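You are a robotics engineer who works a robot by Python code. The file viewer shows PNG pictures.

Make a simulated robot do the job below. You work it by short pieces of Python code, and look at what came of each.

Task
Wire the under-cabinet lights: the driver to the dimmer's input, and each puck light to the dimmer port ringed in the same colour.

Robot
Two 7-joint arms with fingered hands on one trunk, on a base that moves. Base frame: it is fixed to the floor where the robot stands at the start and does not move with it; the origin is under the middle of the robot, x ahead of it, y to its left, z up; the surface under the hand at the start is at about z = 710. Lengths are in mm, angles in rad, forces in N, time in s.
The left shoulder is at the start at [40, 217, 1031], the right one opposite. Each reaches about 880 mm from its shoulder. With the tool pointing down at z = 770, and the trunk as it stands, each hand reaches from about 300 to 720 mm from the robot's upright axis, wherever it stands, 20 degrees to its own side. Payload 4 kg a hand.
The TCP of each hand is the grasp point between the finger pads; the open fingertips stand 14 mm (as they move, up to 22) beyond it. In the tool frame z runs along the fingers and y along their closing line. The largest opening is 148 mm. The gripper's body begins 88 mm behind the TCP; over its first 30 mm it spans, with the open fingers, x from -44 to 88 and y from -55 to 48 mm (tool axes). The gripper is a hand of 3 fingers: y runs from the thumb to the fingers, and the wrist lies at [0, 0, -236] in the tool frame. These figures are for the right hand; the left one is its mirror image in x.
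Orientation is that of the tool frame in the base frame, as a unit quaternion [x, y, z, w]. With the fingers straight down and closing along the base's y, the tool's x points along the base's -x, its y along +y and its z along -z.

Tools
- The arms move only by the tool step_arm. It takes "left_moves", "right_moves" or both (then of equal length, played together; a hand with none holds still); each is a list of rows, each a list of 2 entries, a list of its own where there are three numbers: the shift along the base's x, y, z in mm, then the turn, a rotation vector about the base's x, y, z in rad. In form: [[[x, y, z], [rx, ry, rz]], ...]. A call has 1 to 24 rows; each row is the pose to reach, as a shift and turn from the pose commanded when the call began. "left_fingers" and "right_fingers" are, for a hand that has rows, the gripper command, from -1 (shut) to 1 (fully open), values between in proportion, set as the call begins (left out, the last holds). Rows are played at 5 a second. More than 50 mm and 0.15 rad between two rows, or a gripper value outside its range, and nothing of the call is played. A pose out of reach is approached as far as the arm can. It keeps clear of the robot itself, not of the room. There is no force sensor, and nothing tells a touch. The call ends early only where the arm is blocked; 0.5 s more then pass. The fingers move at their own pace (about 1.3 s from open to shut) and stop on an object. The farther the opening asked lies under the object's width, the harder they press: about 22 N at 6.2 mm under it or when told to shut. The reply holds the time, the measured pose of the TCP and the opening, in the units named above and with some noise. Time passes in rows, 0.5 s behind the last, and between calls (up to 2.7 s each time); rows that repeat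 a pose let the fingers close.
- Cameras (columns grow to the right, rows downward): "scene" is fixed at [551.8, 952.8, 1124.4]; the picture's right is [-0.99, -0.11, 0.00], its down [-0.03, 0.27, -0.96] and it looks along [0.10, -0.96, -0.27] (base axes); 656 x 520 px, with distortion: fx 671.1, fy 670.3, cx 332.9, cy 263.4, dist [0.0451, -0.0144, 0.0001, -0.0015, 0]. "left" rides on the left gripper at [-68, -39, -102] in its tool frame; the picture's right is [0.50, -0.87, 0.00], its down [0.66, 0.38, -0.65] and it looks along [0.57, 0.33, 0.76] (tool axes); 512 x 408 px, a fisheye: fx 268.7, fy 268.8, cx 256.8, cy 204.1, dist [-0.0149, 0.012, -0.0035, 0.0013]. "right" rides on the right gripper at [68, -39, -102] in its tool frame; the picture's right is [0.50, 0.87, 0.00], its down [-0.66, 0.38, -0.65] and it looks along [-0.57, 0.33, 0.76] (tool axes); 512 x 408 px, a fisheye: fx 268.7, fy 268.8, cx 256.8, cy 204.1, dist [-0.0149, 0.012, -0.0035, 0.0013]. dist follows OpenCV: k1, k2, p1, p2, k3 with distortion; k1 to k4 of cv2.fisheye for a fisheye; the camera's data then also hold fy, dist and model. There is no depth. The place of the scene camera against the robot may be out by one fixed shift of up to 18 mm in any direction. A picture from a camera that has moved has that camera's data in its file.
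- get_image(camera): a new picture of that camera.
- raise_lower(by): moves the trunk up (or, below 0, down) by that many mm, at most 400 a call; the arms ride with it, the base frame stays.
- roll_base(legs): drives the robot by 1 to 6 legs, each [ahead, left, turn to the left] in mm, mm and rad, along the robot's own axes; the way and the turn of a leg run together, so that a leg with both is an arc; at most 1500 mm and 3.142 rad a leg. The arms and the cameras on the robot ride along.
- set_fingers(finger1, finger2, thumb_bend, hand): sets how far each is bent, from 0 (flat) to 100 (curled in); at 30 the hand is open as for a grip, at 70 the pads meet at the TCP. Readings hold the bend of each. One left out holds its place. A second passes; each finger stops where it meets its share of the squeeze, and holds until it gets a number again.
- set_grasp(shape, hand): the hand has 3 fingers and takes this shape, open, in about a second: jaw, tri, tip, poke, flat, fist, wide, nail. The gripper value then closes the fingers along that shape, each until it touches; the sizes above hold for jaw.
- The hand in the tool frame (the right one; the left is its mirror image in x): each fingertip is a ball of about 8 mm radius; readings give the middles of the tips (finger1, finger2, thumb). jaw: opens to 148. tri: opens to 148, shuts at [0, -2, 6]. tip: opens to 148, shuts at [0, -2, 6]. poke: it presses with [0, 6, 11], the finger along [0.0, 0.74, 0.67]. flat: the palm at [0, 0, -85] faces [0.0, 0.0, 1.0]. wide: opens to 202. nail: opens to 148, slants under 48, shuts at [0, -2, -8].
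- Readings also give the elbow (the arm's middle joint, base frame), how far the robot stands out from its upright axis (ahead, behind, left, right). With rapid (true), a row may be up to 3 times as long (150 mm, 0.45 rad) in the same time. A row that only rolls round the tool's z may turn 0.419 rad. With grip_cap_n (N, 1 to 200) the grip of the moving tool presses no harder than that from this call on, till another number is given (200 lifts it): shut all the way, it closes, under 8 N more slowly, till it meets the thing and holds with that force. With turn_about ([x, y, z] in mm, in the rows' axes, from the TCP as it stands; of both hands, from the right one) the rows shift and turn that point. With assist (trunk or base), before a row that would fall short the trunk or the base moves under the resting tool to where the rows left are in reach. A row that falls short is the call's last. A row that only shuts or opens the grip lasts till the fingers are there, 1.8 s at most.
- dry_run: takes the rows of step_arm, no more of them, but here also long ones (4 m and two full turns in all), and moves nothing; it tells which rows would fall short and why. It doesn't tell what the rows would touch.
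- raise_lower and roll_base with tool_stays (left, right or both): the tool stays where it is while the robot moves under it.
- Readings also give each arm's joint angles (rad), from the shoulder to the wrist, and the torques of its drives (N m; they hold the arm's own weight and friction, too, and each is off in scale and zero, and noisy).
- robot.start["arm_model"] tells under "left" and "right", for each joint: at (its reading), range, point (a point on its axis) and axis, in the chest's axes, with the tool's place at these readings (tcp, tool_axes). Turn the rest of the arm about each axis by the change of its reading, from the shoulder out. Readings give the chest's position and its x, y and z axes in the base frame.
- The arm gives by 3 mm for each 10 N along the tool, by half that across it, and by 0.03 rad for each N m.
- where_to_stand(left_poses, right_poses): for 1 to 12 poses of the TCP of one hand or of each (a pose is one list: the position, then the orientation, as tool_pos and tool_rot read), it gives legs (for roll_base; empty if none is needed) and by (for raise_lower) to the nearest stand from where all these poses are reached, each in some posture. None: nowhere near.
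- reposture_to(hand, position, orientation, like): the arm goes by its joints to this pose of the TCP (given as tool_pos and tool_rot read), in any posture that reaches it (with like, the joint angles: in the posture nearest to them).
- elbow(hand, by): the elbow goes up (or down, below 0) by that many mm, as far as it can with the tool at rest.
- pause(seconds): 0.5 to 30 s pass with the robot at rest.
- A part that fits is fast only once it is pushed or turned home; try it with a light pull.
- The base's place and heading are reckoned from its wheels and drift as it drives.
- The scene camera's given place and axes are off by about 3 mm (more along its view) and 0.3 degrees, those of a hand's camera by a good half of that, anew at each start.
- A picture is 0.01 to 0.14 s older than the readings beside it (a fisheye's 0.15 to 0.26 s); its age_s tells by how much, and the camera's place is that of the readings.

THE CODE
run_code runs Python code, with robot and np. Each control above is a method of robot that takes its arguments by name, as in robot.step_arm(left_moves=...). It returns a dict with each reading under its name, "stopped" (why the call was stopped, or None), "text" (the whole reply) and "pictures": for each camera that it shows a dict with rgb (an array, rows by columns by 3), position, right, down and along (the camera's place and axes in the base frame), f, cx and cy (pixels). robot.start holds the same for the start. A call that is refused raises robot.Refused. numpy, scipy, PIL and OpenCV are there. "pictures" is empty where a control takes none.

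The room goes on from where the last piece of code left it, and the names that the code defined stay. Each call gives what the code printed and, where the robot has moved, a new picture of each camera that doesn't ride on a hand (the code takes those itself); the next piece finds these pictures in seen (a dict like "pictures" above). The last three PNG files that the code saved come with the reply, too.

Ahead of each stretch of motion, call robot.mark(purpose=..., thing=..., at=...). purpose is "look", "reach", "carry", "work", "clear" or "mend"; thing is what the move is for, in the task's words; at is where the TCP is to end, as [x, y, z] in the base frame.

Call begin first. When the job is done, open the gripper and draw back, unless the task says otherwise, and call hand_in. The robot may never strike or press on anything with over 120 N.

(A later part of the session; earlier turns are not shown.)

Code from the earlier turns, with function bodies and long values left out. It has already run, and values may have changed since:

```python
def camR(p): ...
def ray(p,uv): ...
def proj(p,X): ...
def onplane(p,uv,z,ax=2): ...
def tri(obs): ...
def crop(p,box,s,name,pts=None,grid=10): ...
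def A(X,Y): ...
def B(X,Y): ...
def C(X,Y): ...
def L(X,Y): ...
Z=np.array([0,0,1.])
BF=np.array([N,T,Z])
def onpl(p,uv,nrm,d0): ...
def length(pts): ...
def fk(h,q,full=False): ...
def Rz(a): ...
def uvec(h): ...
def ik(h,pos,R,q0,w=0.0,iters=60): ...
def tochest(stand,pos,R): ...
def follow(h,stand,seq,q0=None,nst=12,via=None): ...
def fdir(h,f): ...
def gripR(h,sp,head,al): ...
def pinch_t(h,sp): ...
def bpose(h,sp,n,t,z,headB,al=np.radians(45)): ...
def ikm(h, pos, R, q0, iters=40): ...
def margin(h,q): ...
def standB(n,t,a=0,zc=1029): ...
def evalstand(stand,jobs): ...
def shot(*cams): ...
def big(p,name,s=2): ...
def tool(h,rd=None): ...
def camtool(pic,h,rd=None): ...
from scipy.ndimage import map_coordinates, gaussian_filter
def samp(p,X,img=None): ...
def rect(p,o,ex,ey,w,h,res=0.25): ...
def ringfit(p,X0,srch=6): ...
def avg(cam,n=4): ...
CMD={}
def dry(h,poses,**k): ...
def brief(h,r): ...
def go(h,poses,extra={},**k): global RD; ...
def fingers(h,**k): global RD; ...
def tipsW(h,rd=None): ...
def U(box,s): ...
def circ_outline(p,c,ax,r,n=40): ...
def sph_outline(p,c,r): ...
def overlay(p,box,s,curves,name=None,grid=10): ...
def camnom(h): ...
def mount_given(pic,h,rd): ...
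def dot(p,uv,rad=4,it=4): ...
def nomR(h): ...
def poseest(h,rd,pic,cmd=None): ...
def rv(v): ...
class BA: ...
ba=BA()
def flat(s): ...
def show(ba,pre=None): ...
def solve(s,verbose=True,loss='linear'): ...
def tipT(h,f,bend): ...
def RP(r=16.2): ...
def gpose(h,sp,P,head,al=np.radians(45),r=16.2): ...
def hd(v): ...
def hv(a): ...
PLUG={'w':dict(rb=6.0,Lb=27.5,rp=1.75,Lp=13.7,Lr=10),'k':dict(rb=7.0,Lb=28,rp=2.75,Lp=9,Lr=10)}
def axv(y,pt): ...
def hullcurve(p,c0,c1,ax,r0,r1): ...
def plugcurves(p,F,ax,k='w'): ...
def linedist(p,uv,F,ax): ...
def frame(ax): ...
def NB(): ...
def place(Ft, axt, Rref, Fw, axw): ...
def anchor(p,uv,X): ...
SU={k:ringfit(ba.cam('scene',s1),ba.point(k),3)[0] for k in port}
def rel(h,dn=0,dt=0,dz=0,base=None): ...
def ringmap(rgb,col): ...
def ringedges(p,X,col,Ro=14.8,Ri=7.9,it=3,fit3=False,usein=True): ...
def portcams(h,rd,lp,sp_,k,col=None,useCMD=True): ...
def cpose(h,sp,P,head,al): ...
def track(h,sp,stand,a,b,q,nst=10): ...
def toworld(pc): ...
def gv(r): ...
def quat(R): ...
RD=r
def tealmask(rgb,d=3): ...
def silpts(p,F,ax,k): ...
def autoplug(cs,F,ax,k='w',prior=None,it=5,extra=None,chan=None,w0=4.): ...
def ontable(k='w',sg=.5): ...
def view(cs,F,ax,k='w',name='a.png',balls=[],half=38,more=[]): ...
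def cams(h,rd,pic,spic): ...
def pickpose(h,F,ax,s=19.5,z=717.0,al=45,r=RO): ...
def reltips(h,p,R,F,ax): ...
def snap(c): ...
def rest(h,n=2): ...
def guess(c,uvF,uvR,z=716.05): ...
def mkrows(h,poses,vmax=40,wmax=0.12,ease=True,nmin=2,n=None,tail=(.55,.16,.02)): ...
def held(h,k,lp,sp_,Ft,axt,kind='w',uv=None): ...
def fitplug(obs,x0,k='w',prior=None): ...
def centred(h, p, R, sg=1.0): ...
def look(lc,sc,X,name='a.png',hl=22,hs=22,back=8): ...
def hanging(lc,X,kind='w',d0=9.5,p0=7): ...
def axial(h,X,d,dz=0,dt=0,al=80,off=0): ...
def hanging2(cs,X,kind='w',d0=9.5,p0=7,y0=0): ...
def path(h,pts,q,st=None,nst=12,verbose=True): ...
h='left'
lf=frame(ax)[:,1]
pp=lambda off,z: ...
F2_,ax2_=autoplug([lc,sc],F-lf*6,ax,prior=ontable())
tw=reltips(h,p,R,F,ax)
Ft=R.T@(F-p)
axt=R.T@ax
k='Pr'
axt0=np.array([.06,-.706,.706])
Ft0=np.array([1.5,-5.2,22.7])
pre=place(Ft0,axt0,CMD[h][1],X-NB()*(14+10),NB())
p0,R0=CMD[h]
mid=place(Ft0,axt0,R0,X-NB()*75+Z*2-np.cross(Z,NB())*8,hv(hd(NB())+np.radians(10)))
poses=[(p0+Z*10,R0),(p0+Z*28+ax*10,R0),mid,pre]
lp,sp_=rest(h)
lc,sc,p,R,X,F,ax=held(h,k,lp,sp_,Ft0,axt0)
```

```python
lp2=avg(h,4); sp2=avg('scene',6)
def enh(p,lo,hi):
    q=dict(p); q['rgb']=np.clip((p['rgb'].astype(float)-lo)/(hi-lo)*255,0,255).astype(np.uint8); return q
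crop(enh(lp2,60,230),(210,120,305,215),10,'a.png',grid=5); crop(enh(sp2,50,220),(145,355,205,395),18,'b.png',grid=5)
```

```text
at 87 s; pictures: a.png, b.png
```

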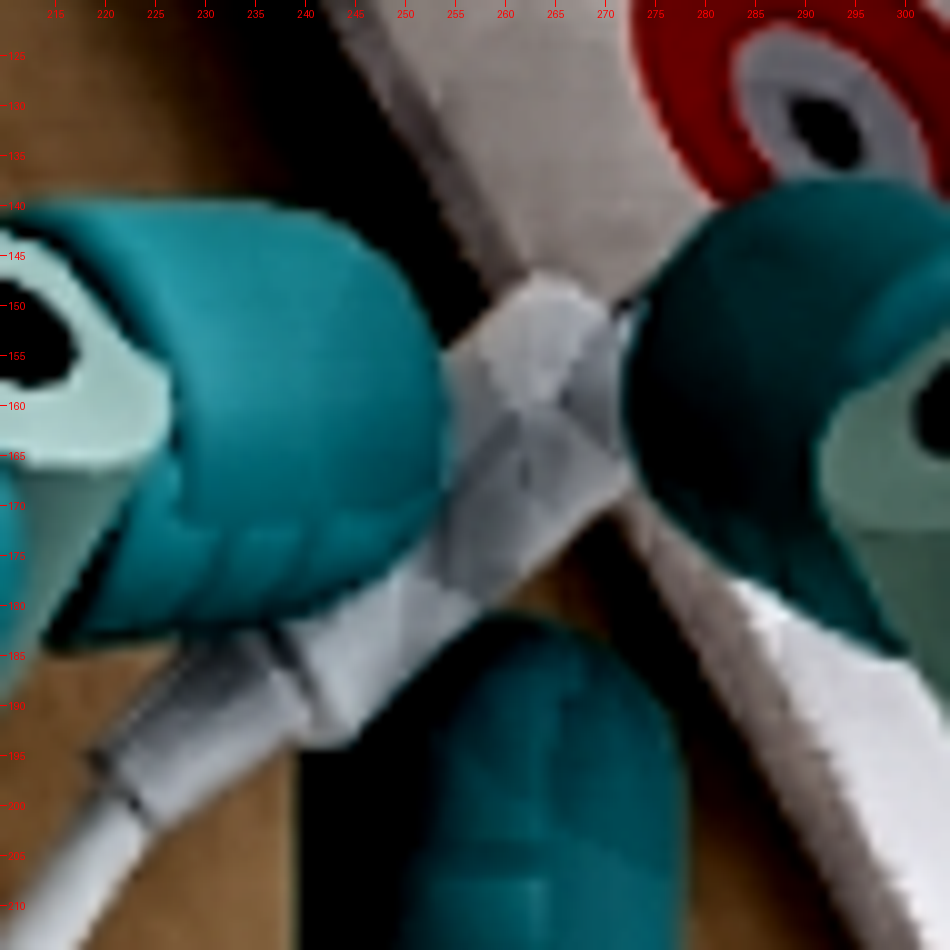

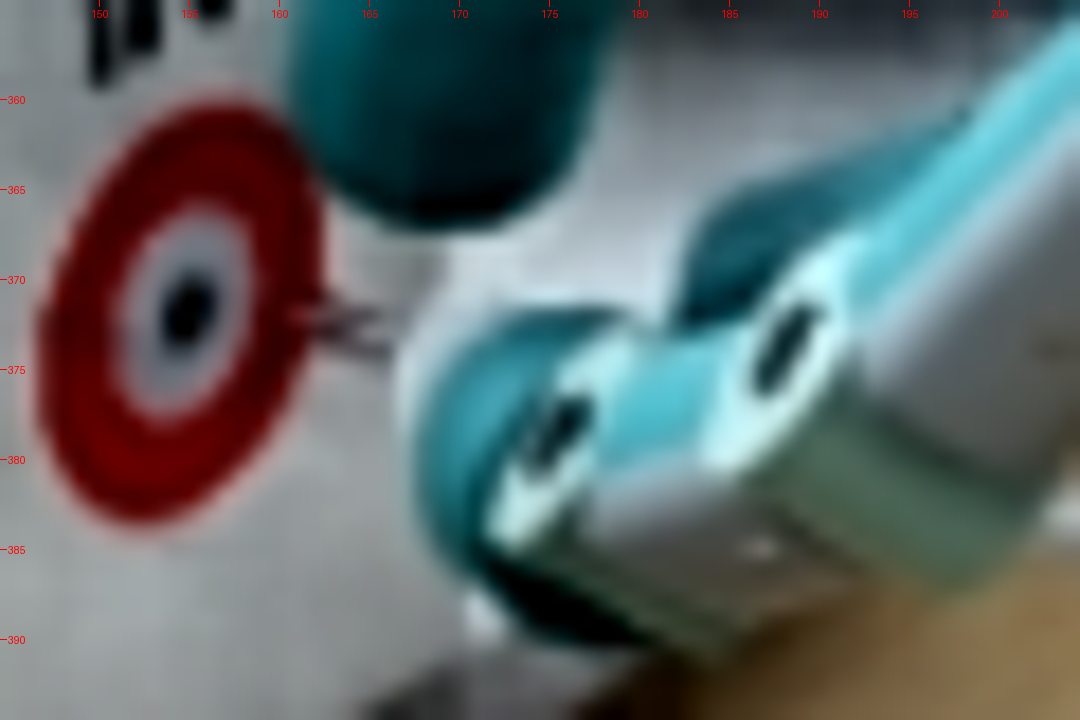

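```python
from scipy.spatial import ConvexHull
def hulld(c,F,ax,k,uv):
    m=PLUG[k]; fr=frame(ax); an=np.linspace(0,2*np.pi,48,endpoint=False); ci=(np.cos(an)[:,None]*fr[:,1]+np.sin(an)[:,None]*fr[:,2])*m['rb']
    P=proj(c,np.r_[F+ci,F-ax*m['Lb']+ci]); E=ConvexHull(P).equations
    return (E[:,:2]@np.array(uv)+E[:,2]).max()
def fit2(obs,F,ax,k='w',prior=None):
    sil=[o for o in obs if o[1]=='sil']; ot=[o for o in obs if o[1]!='sil']
    def pr(x):
        a=axv(x[3],x[4]); return np.r_[[hulld(c,x[:3],a,k,uv)/sg for c,_,uv,sg in sil],prior(x) if prior else []]
    return fitplug(ot,np.r_[F,hd(ax),np.arcsin(ax[2])],k,prior=pr)
u=U((210,120),10); v=U((145,355),18)
obs=[(lc,'sil',u(*q),.4) for q in [(455,345),(490,310),(520,565),(570,525),(610,497),(545,271),(590,290),(335,748)]]+[(lc,'e',u(125,798),.7)]
obs+=[(sc,'axis',v(335,322),.3),(sc,'axis',v(375,333),.3),(sc,'sil',v(391,375),.4),(sc,'sil',v(425,295),.5),(sc,'tip',v(280,310),1.2)]
F,ax=fit2(obs,F,ax,prior=centred(h,p,R)); print('tip-port',BF@(F+ax*14-X)); tw=reltips(h,p,R,F,ax); print(R.T@(F-p),R.T@ax)
view([lc,sc],F,ax,half=30,more=[[X-NB()*s_ for s_ in range(0,70,5)]])
```

```text
F [720.53 471.48 763.6 ] yawB -0.5 pitch 3.5 sd [0.36 0.42 0.44] [1.44 2.31] res [-1.2 -0.1 -0.2 -0.4  0.3 -0.1 -0.6  0.2 -1.8 -0.5  1.2  0.1 -0.6 -0.1
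 -0.1  0.1  0.4  0.2]
tip-port [-9.21  0.72  2.53]
tips rel [[-20.3, 11.8, 5.0], [-18.6, -11.1, 2.8], [-2.7, 2.3, 19.9]]
[ 1.86 -7.04 22.44] [ 0.07 -0.75  0.66]
box (201, 111, 311, 221) 6
box (152, 353, 198, 399) 15
at 87 s; pictures: a.png
```

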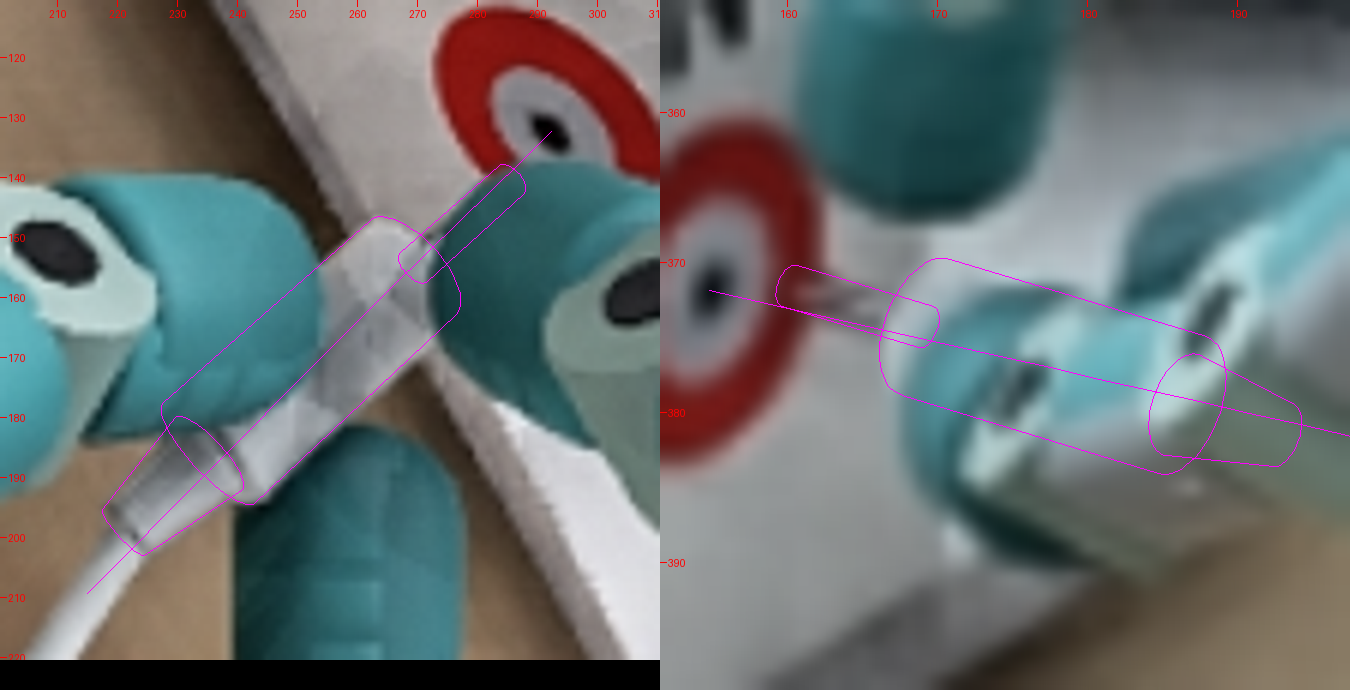

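```python
Ft,axt=R.T@(F-p),R.T@ax
r=go(h,[rel(h,7.2,-.7,-2.4)],vmax=8)
lp,sp_=rest(h); lp=avg(h,3); sp_=avg('scene',5)
lc,sc,p,R,X=portcams(h,RD,lp,sp_,k); F=p+R@Ft; ax=R@axt; print('tip-port',BF@(F+ax*14-X))
lc['rgb']=enh(lc,40,230)['rgb']; sc['rgb']=enh(sc,40,230)['rgb']
view([lc,sc],F,ax,half=30,more=[[X-NB()*s_ for s_ in range(0,70,5)]]); crop(sc,(140,355,200,395),18,'b.png',grid=5)
```

```text
left stopped None pos [822.6 208.9 772.7] err(n,t,z) [-0.03 -0.77  0.8 ] roterr [1.1  2.1  0.29] q [1.508, 0.941, -1.759, 1.557, 1.101, -0.929, -1.855] bend [68.0, 67.0, 65.0]
ring [287.9  136.64] [14.45  7.4 ] 74 0.07
cam shift [-0.36  0.64 -0.65]
tip-port [-2.41 -0.98 -0.29]
box (201, 111, 311, 221) 6
box (149, 353, 195, 399) 15
at 87 s; pictures: scene, a.png, b.png
```

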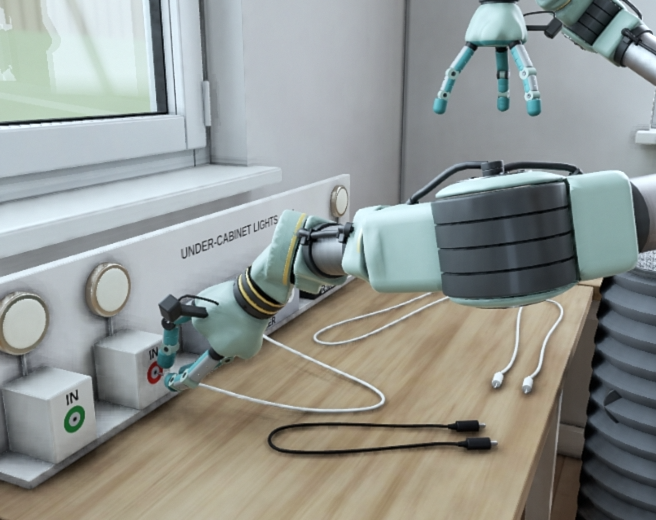

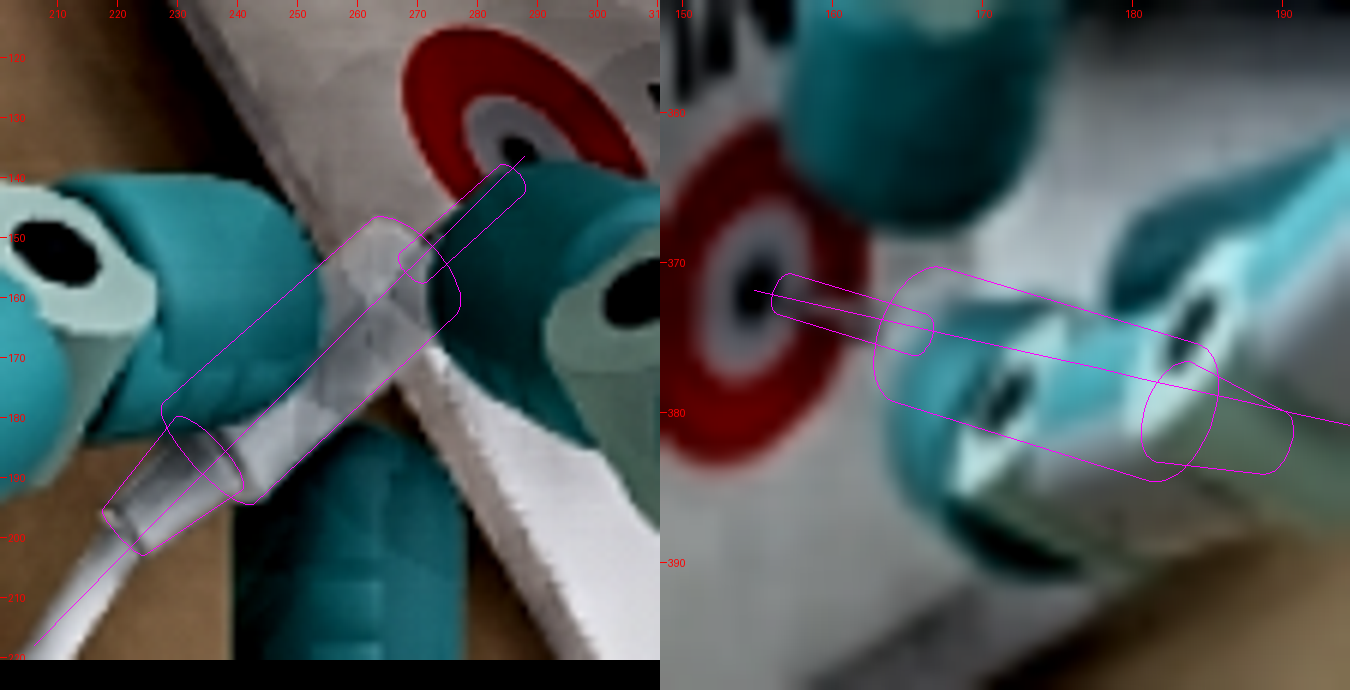

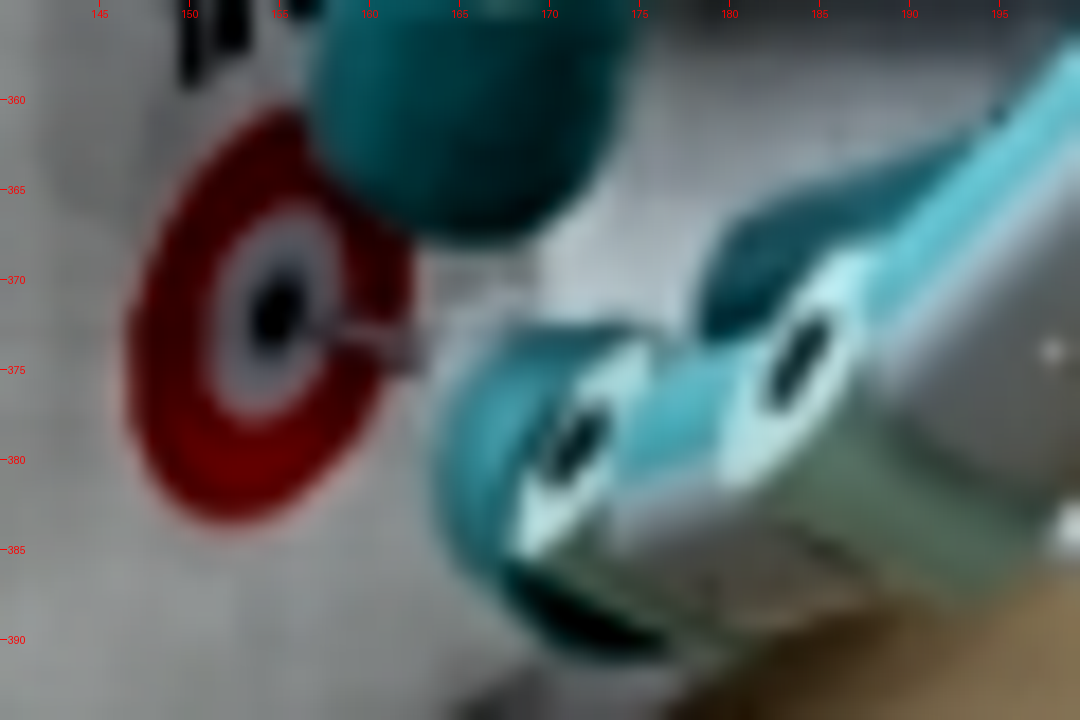

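```python
poses=[rel(h,1.8,.6,.1),rel(h,6.6,.6,0)]
robot.mark(purpose='work',thing="plug into the red puck light's port",at=poses[-1][0].round().tolist())
r=go(h,poses,vmax=[2.5,2.5])
lp,sp_=rest(h); lp=avg(h,3); sp_=avg('scene',5)
lc,sc,p,R,X=portcams(h,RD,lp,sp_,k); F=p+R@Ft; ax=R@axt; print('tip-port',BF@(F+ax*14-X))
lc['rgb']=enh(lc,40,230)['rgb']; sc['rgb']=enh(sc,40,230)['rgb']
view([lc,sc],F,ax,half=30,more=[[X-NB()*s_ for s_ in range(0,70,5)]]); crop(sc,(140,355,200,395),18,'b.png',grid=5)
```

```text
left stopped None pos [829.  208.5 771.3] err(n,t,z) [-0.45  0.36 -0.6 ] roterr [1.1  2.1  0.29] q [1.508, 0.925, -1.759, 1.522, 1.115, -0.915, -1.881] bend [68.0, 67.0, 65.0]
ring [282.68 145.44] [14.62  7.46] 51 0.08
cam shift [-0.03  0.62 -0.38]
tip-port [ 4.06  0.53 -0.69]
box (201, 111, 311, 221) 6
box (145, 354, 189, 398) 16
at 89 s; pictures: scene, a.png, b.png
```

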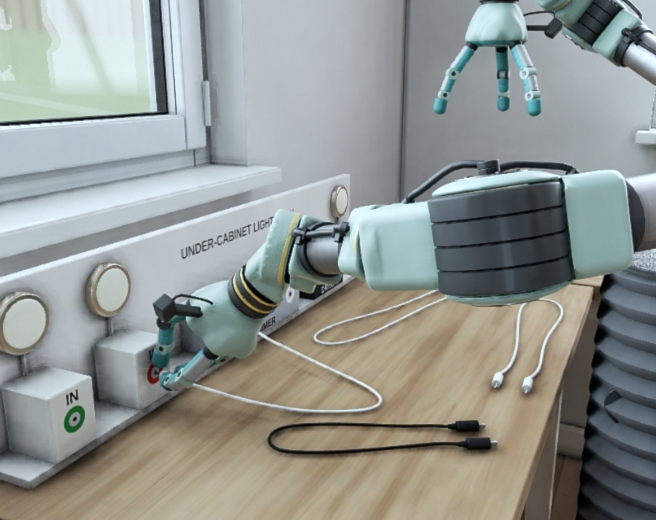

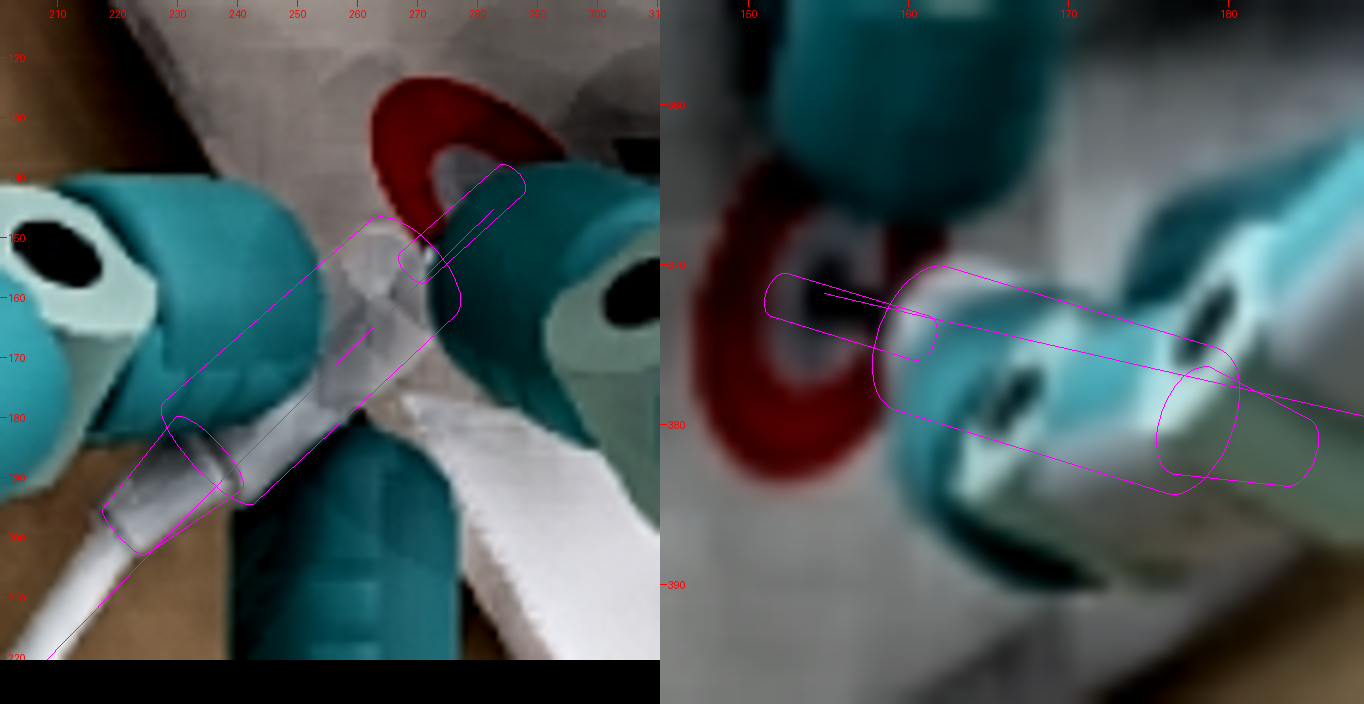

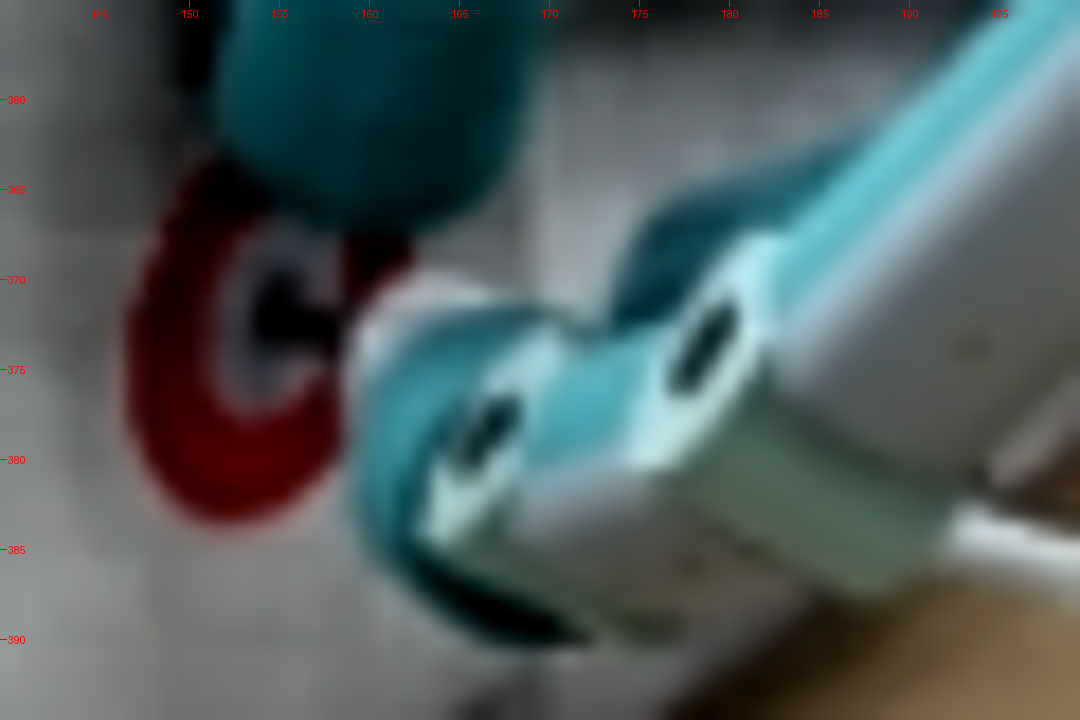

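```python
r=fingers(h,finger1=62,finger2=62)
lp,sp_=rest(h); lp=avg(h,3); sp_=avg('scene',5)
lc,sc,p,R,X=portcams(h,RD,lp,sp_,k)
Fh,axh=hanging(lc,X,d0=10,p0=9); tw=reltips(h,p,R,Fh,axh)
lc['rgb']=enh(lc,40,230)['rgb']; sc['rgb']=enh(sc,40,230)['rgb']
view([lc,sc],Fh,axh,half=36,more=[[X-NB()*s_ for s_ in range(0,70,5)]]); crop(lc,(200,120,305,225),9,'b.png',grid=5)
```

```text
[62.0, 62.0, 65.0] [[-18.7, 10.7, 6.2], [18.6, 10.7, 5.4], [-0.7, -18.3, 5.9]] None
ring [281.03 145.91] [14.72  7.58] 53 0.1
cam shift [0.56 0.65 0.04]
F [732.31 471.66 761.5 ] yawB -4.4 pitch 2.5 sd [0.63 0.76 0.85] [2.49 4.34] n [22] rms 0.71
pin out 11.457774290997671
tips rel [[-24.5, 16.6, -0.5], [-19.8, -20.4, -0.1], [-0.9, 1.6, 19.2]]
box (187, 101, 319, 233) 5
box (140, 349, 194, 403) 13
at 90 s; pictures: scene, a.png, b.png
```

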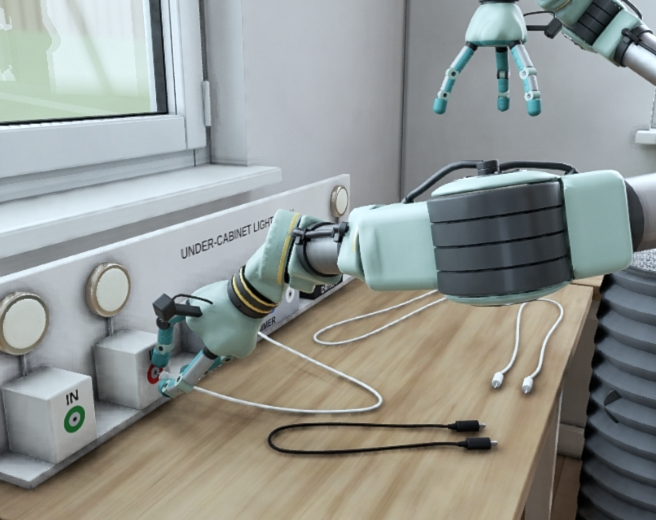

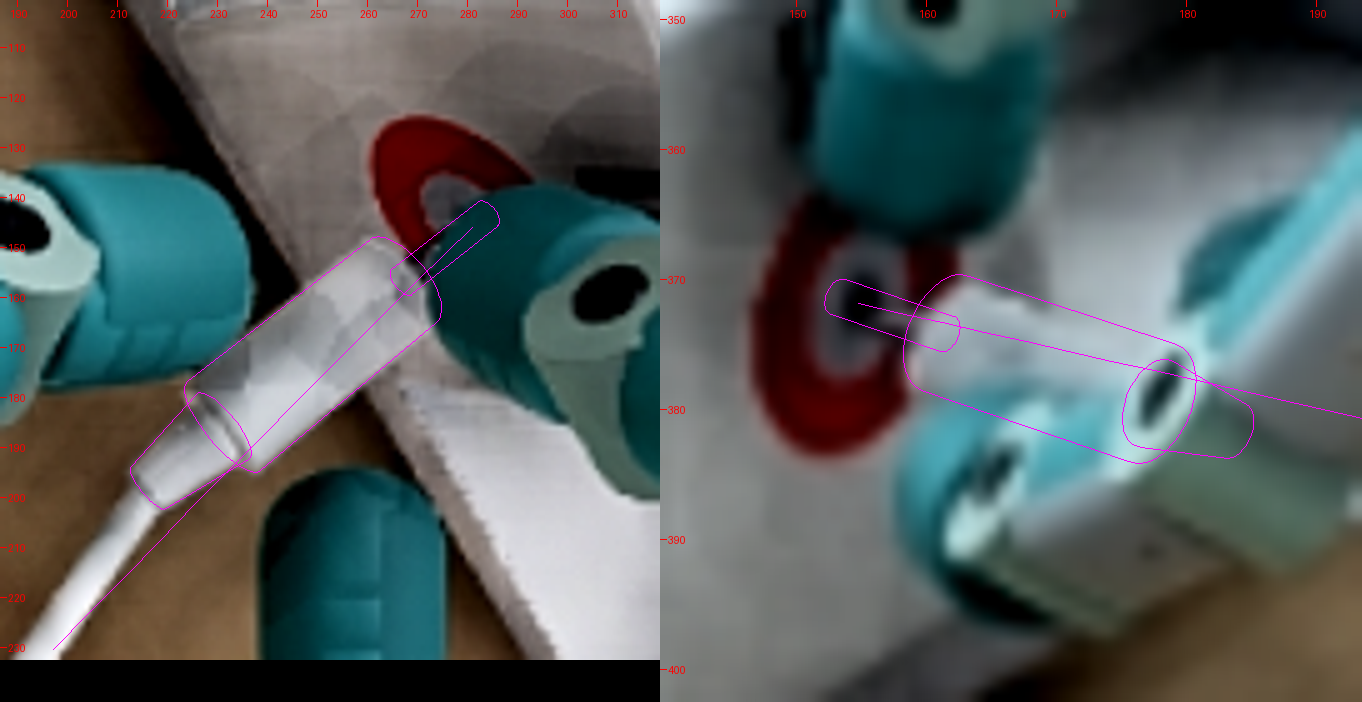

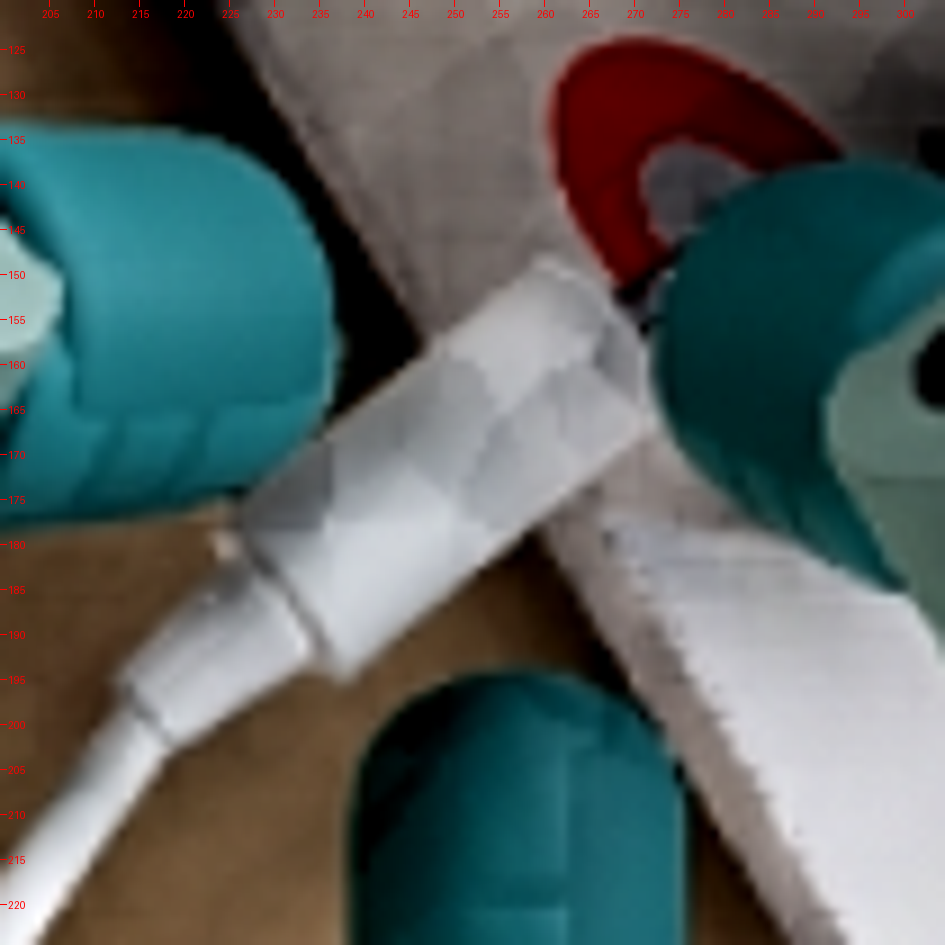

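```python
poses=[axial(h,X,37,3,al=58),axial(h,X,49,-9,0,al=77)]
robot.mark(purpose='reach',thing="rear of the plug in the red puck light's port",at=poses[-1][0].round().tolist())
r=go(h,poses,vmax=15,wmax=.11)
def hangview(k,kind='w',d0=10,p0=8):
    global lp,sp_,lc,sc,p,R,X,Fh,axh,tw
    lp,sp_=rest(h); lp=avg(h,3); sp_=avg('scene',5)
    lc,sc,p,R,X=portcams(h,RD,lp,sp_,k)
    Fh,axh=hanging2([lc,sc],X,kind,d0=d0,p0=p0); tw=reltips(h,p,R,Fh,axh)
    E=Fh-axh*(PLUG[kind]['Lb']+PLUG[kind]['Lr']); print('relief end',BF@(E-X),'tips',[(BF@(t_-X)).round(1).tolist() for t_ in tw])
    lo=40 if kind=='w' else 0; hi=240 if kind=='w' else 170
    view([enh(lc,lo,hi),enh(sc,lo,hi)],Fh,axh,k=kind,half=42,more=[[X-NB()*s_ for s_ in range(0,70,5)]])
hangview(k)
```

```text
left stopped None pos [805.6 214.7 753.8] err(n,t,z) [ 0.27 -1.25 -0.48] roterr [ 0.06  5.86 -2.25] q [0.911, 1.028, -1.347, 1.688, -0.19, -0.768, -1.176] bend [62.0, 62.0, 65.0]
ring [284.95 121.2 ] [14.72  7.59] 106 0.28
cam shift [ 0.43  0.99 -0.06]
F [732.48 471.1  760.18] yawB -2.1 pitch 8.7 sd [0.54 0.5  0.24] [1.43 1.77] n [14, 20] rms 0.69
pin out 11.376679047827322
tips rel [[-42.8, 17.1, -11.7], [-42.1, -20.2, -11.7], [-31.5, -0.7, 15.2]]
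relief end [-46.79   1.77  -7.2 ] tips [[-51.1, 19.0, -19.8], [-51.8, -18.3, -19.6], [-44.7, 1.0, 8.5]]
box (204, 70, 344, 210) 5
box (136, 345, 200, 409) 11
at 92 s; pictures: scene, a.png
```

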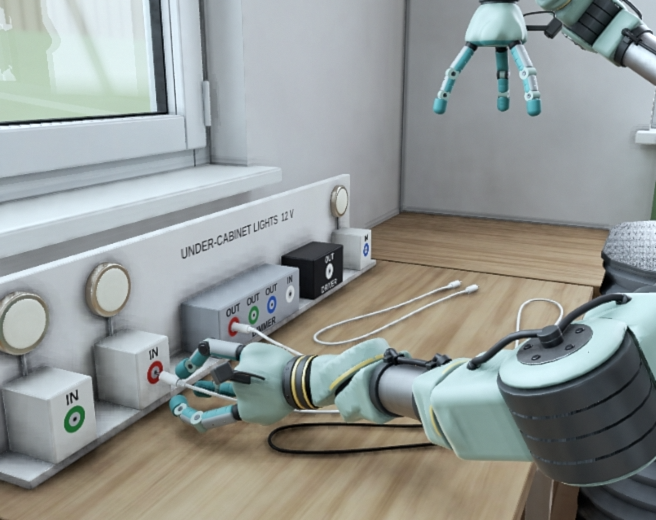

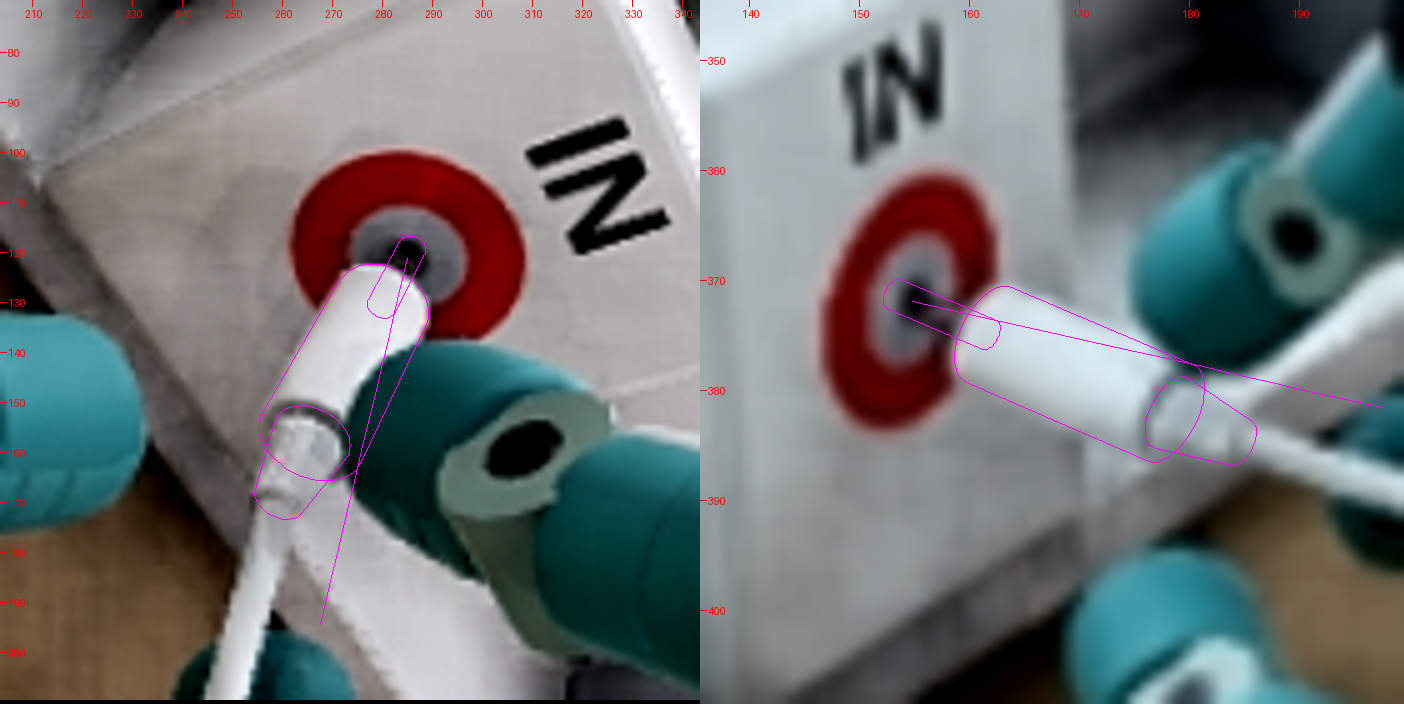

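```python
r=fingers(h,finger1=70,finger2=70,thumb_bend=68)
poses=[axial(h,X,47,-6.5,0,al=79),axial(h,X,41,-1.5,-.3,al=81)]
robot.mark(purpose='work',thing="push the plug home in the red puck light's port",at=axial(h,X,25.5,-2.3,-.5,al=81)[0].round().tolist())
r=go(h,poses,vmax=5)
hangview(k,p0=2)
```

```text
[69.0, 68.0, 68.0] [[-9.1, 5.3, 6.8], [8.9, 4.6, 7.2], [-0.6, -11.8, 5.6]] None
left stopped None pos [810.4 213.  760.2] err(n,t,z) [-2.56 -0.99 -1.17] roterr [ 1.96 -0.4  -0.23] q [0.86, 1.005, -1.29, 1.653, -0.339, -0.763, -1.089] bend [70.0, 69.0, 70.0]
ring [268.69 131.37] [14.51  7.42] 103 0.28
cam shift [ 0.16  0.47 -0.14]
F [737.72 470.43 761.99] yawB 1.2 pitch 0.4 sd [0.71 0.59 0.29] [3.43 2.73] n [12, 11] rms 0.51
pin out 5.994575541403053
tips rel [[-38.2, 7.2, -5.1], [-36.4, -7.9, -6.6], [-32.6, 0.7, 9.0]]
relief end [-41.98  -0.97  -0.2 ] tips [[-44.3, 6.2, -5.3], [-42.1, -8.8, -6.8], [-38.7, -0.1, 8.8]]
box (197, 76, 335, 214) 5
box (133, 342, 197, 406) 11
at 94 s; pictures: scene, a.png
```

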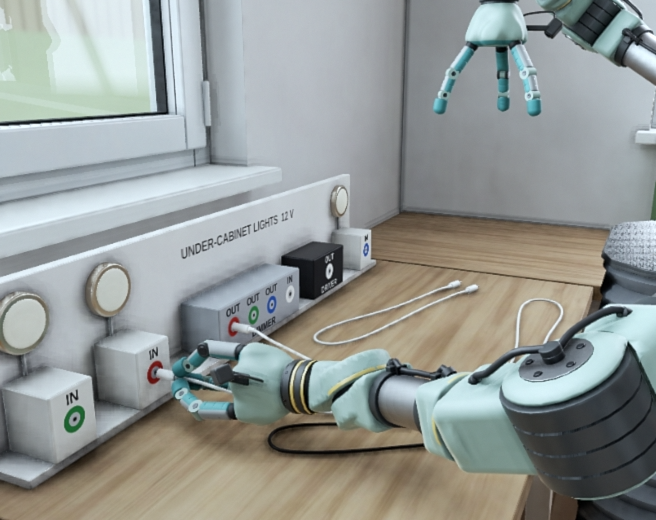

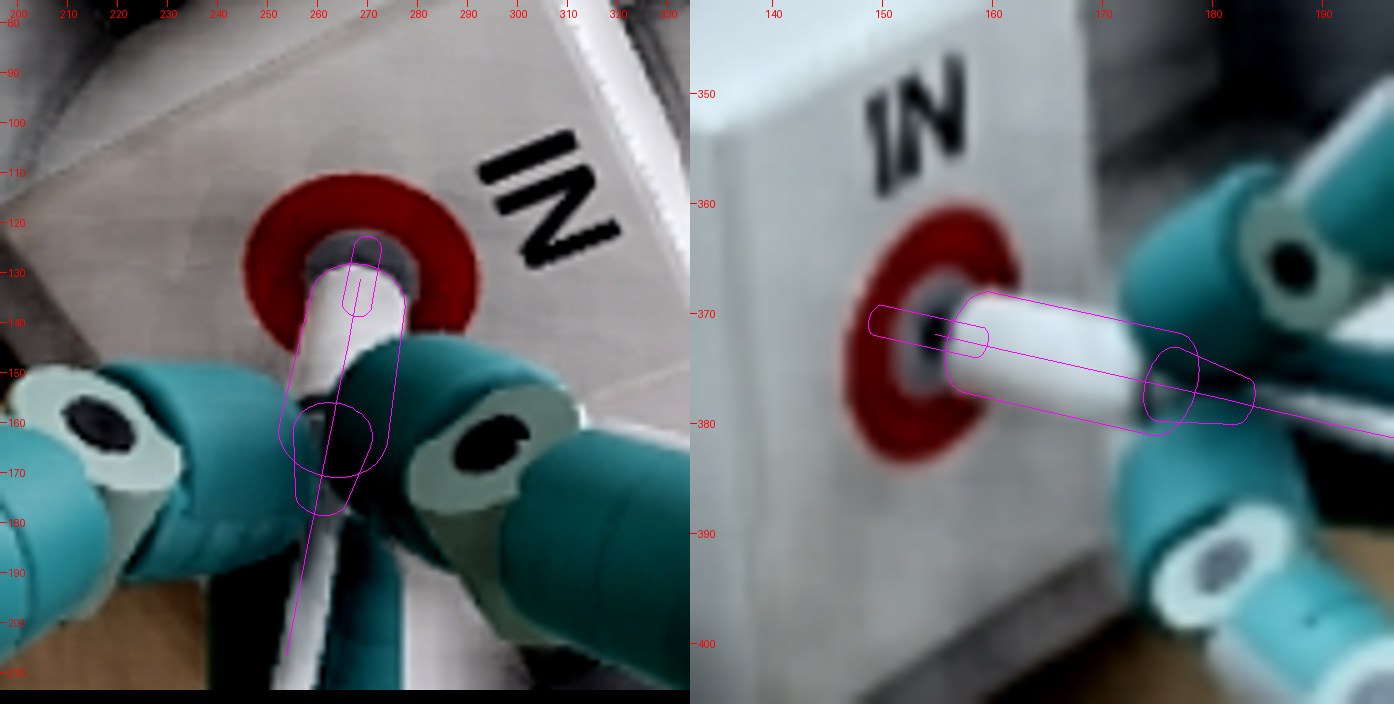

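```python
r=go(h,[axial(h,X,26,-2,-.4,al=81)],vmax=4)
hangview(k,d0=0,p0=0); print(RD['left_joint torques'])
crop(enh(sc,40,240),(135,350,195,395),16,'b.png',grid=5)
```

```text
left stopped None pos [823.3 209.4 760.3] err(n,t,z) [-4.19 -0.06 -0.57] roterr [-0.16 -0.76 -2.04] q [0.88, 0.976, -1.293, 1.595, -0.344, -0.726, -1.1] bend [68.0, 70.0, 68.0]
ring [267.75 141.15] [14.4   7.28] 72 0.29
cam shift [-0.42 -0.11 -0.93]
F [743.03 470.59 761.83] yawB 4.1 pitch 2.6 sd [0.66 0.37 0.21] [5.7  4.36] n [8, 12] rms 0.55
pin out 0.6876184767010931
tips rel [[-28.5, 8.8, -9.2], [-30.3, -4.5, -8.0], [-25.3, 1.5, 10.6]]
relief end [-36.55  -2.63  -1.74] tips [[-29.2, 6.7, -10.6], [-30.1, -6.7, -9.5], [-26.5, -0.4, 9.4]]
box (193, 80, 337, 224) 5
box (131, 342, 193, 404) 11
[11.63, 6.01, 11.46, 0.43, -0.72, -0.55, -0.08]
at 96 s; pictures: scene, a.png, b.png
```

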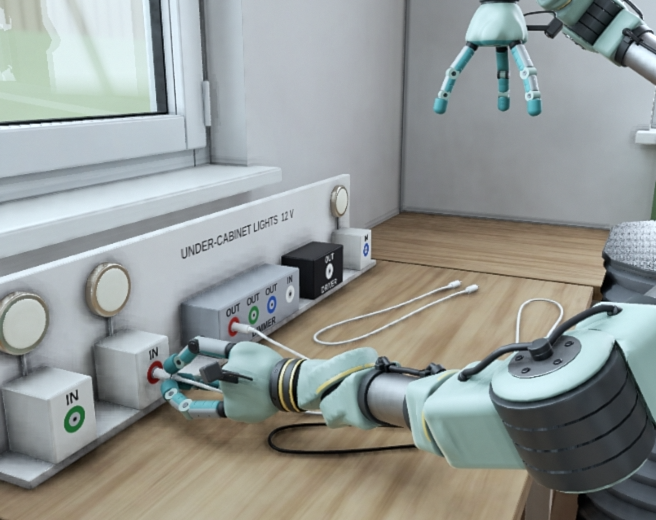

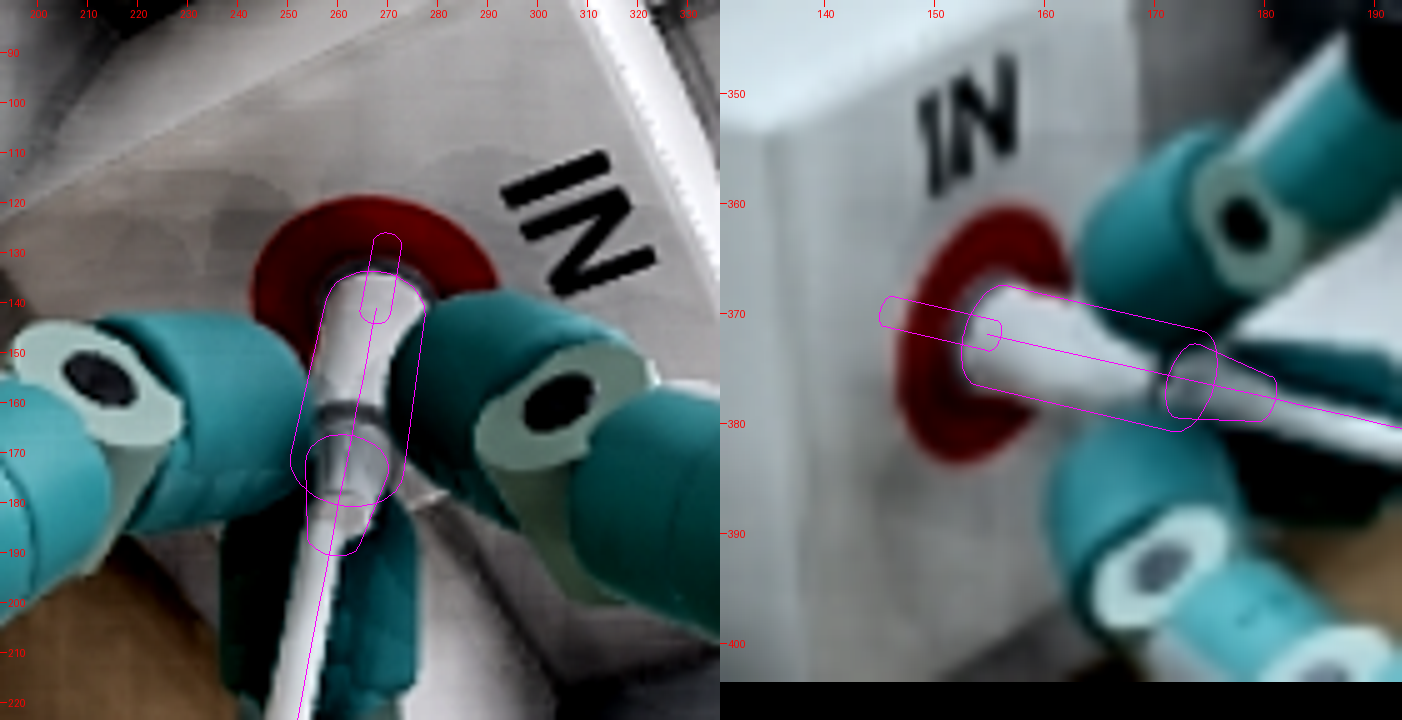

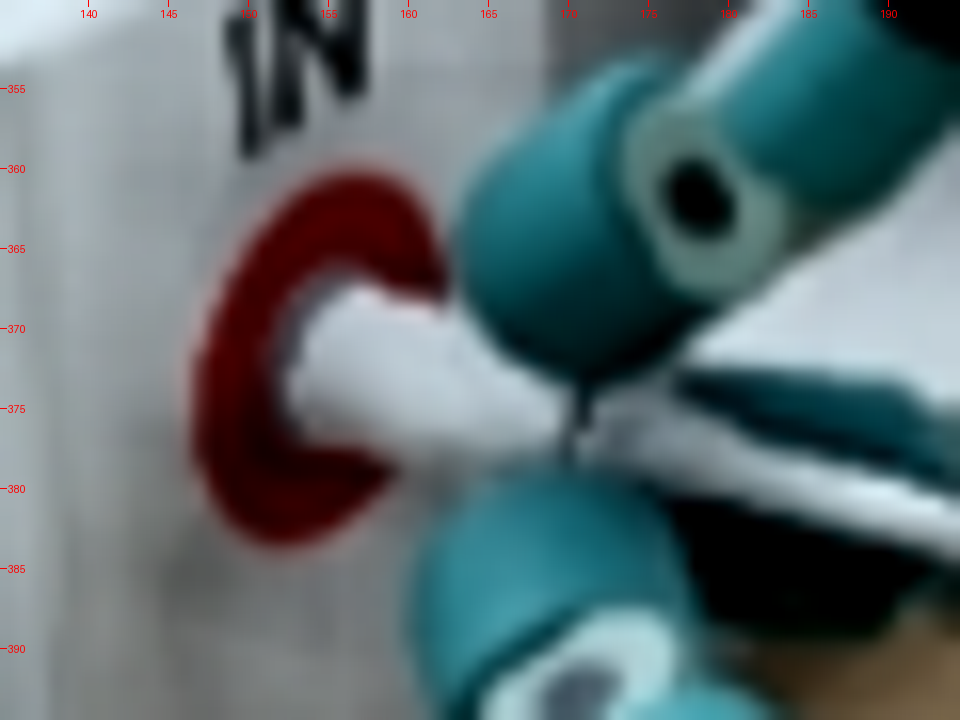

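```python
view([enh(lc,40,240),enh(sc,40,240)],X,NB(),half=30)
```

```text
box (214, 99, 316, 201) 7
box (139, 351, 183, 395) 16
at 96 s; pictures: a.png
```

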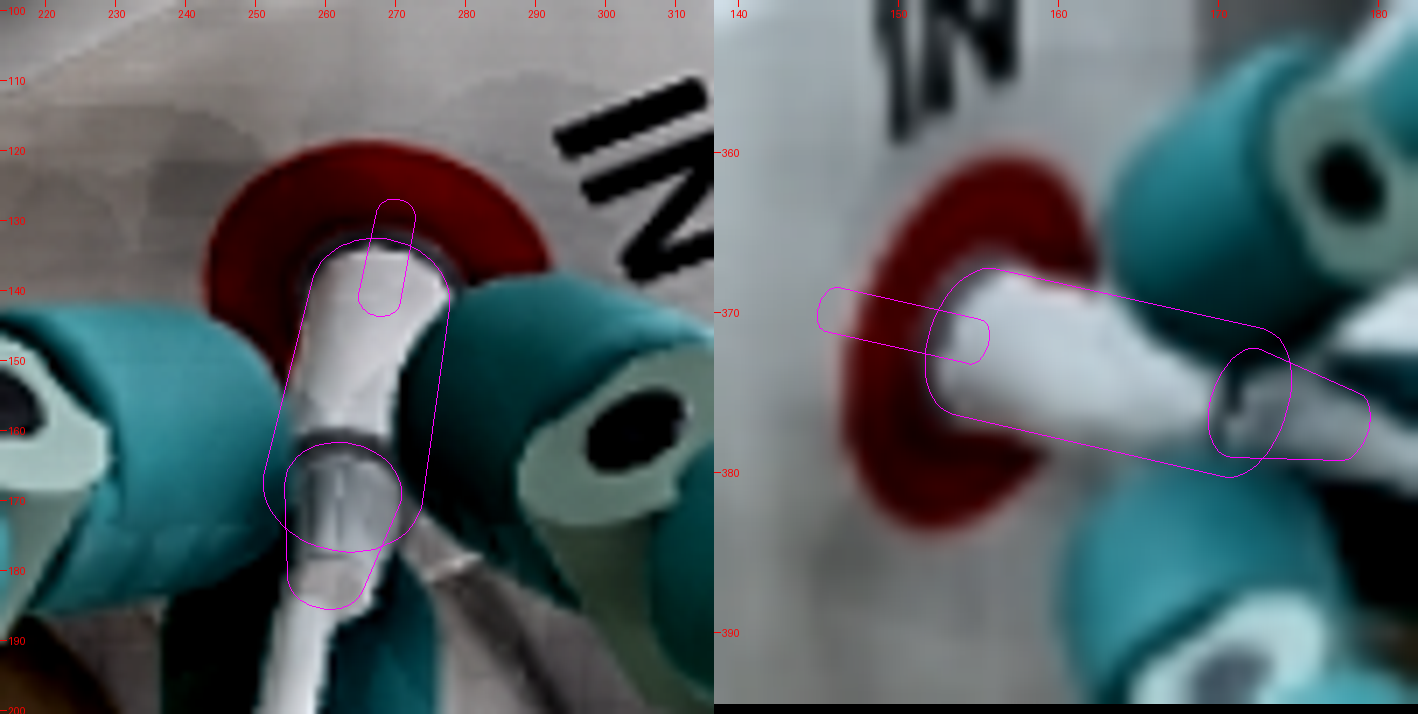

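```python
sp8=avg('scene',10); scD=anchor(ba.cam('scene',sp8),SU['Dr'],ba.point('Dr')); scP=anchor(ba.cam('scene',sp8),SU['Pr'],ba.point('Pr'))
ims=[]
for c,kk in((scD,'Dr'),(scP,'Pr')):
    Xk=ba.point(kk); ds=np.arange(-6,42,.25); fr=frame(NB()); tocam=c['position']-Xk; tocam-=NB()*(tocam@NB()); tocam/=np.linalg.norm(tocam)
    uv=proj(c,Xk+tocam*5.75-ds[:,None]*NB()); v=map_coordinates(c['rgb'].astype(float).mean(2),[uv[:,1],uv[:,0]],order=3)
    print(kk,[(d,int(x)) for d,x in zip(ds[::4],v[::4]) if d<6 or 21<d<33])
view([enh(scD,40,240)],ba.point('Dr'),NB(),half=30)
```

```text
Dr [(np.float64(-6.0), 111), (np.float64(-5.0), 86), (np.float64(-4.0), 65), (np.float64(-3.0), 59), (np.float64(-2.0), 73), (np.float64(-1.0), 105), (np.float64(0.0), 139), (np.float64(1.0), 163), (np.float64(2.0), 171), (np.float64(3.0), 170), (np.float64(4.0), 173), (np.float64(5.0), 176), (np.float64(22.0), 207), (np.float64(23.0), 209), (np.float64(24.0), 210), (np.float64(25.0), 207), (np.float64(26.0), 200), (np.float64(27.0), 196), (np.float64(28.0), 205), (np.float64(29.0), 215), (np.float64(30.0), 214), (np.float64(31.0), 210), (np.float64(32.0), 209)]
Pr [(np.float64(-6.0), 71), (np.float64(-5.0), 48), (np.float64(-4.0), 42), (np.float64(-3.0), 47), (np.float64(-2.0), 62), (np.float64(-1.0), 76), (np.float64(0.0), 81), (np.float64(1.0), 91), (np.float64(2.0), 126), (np.float64(3.0), 170), (np.float64(4.0), 180), (np.float64(5.0), 177), (np.float64(22.0), 192), (np.float64(23.0), 191), (np.float64(24.0), 189), (np.float64(25.0), 187), (np.float64(26.0), 181), (np.float64(27.0), 155), (np.float64(28.0), 104), (np.float64(29.0), 67), (np.float64(30.0), 94), (np.float64(31.0), 127), (np.float64(32.0), 119)]
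box (220, 308, 258, 346) 18
at 96 s; pictures: a.png
```

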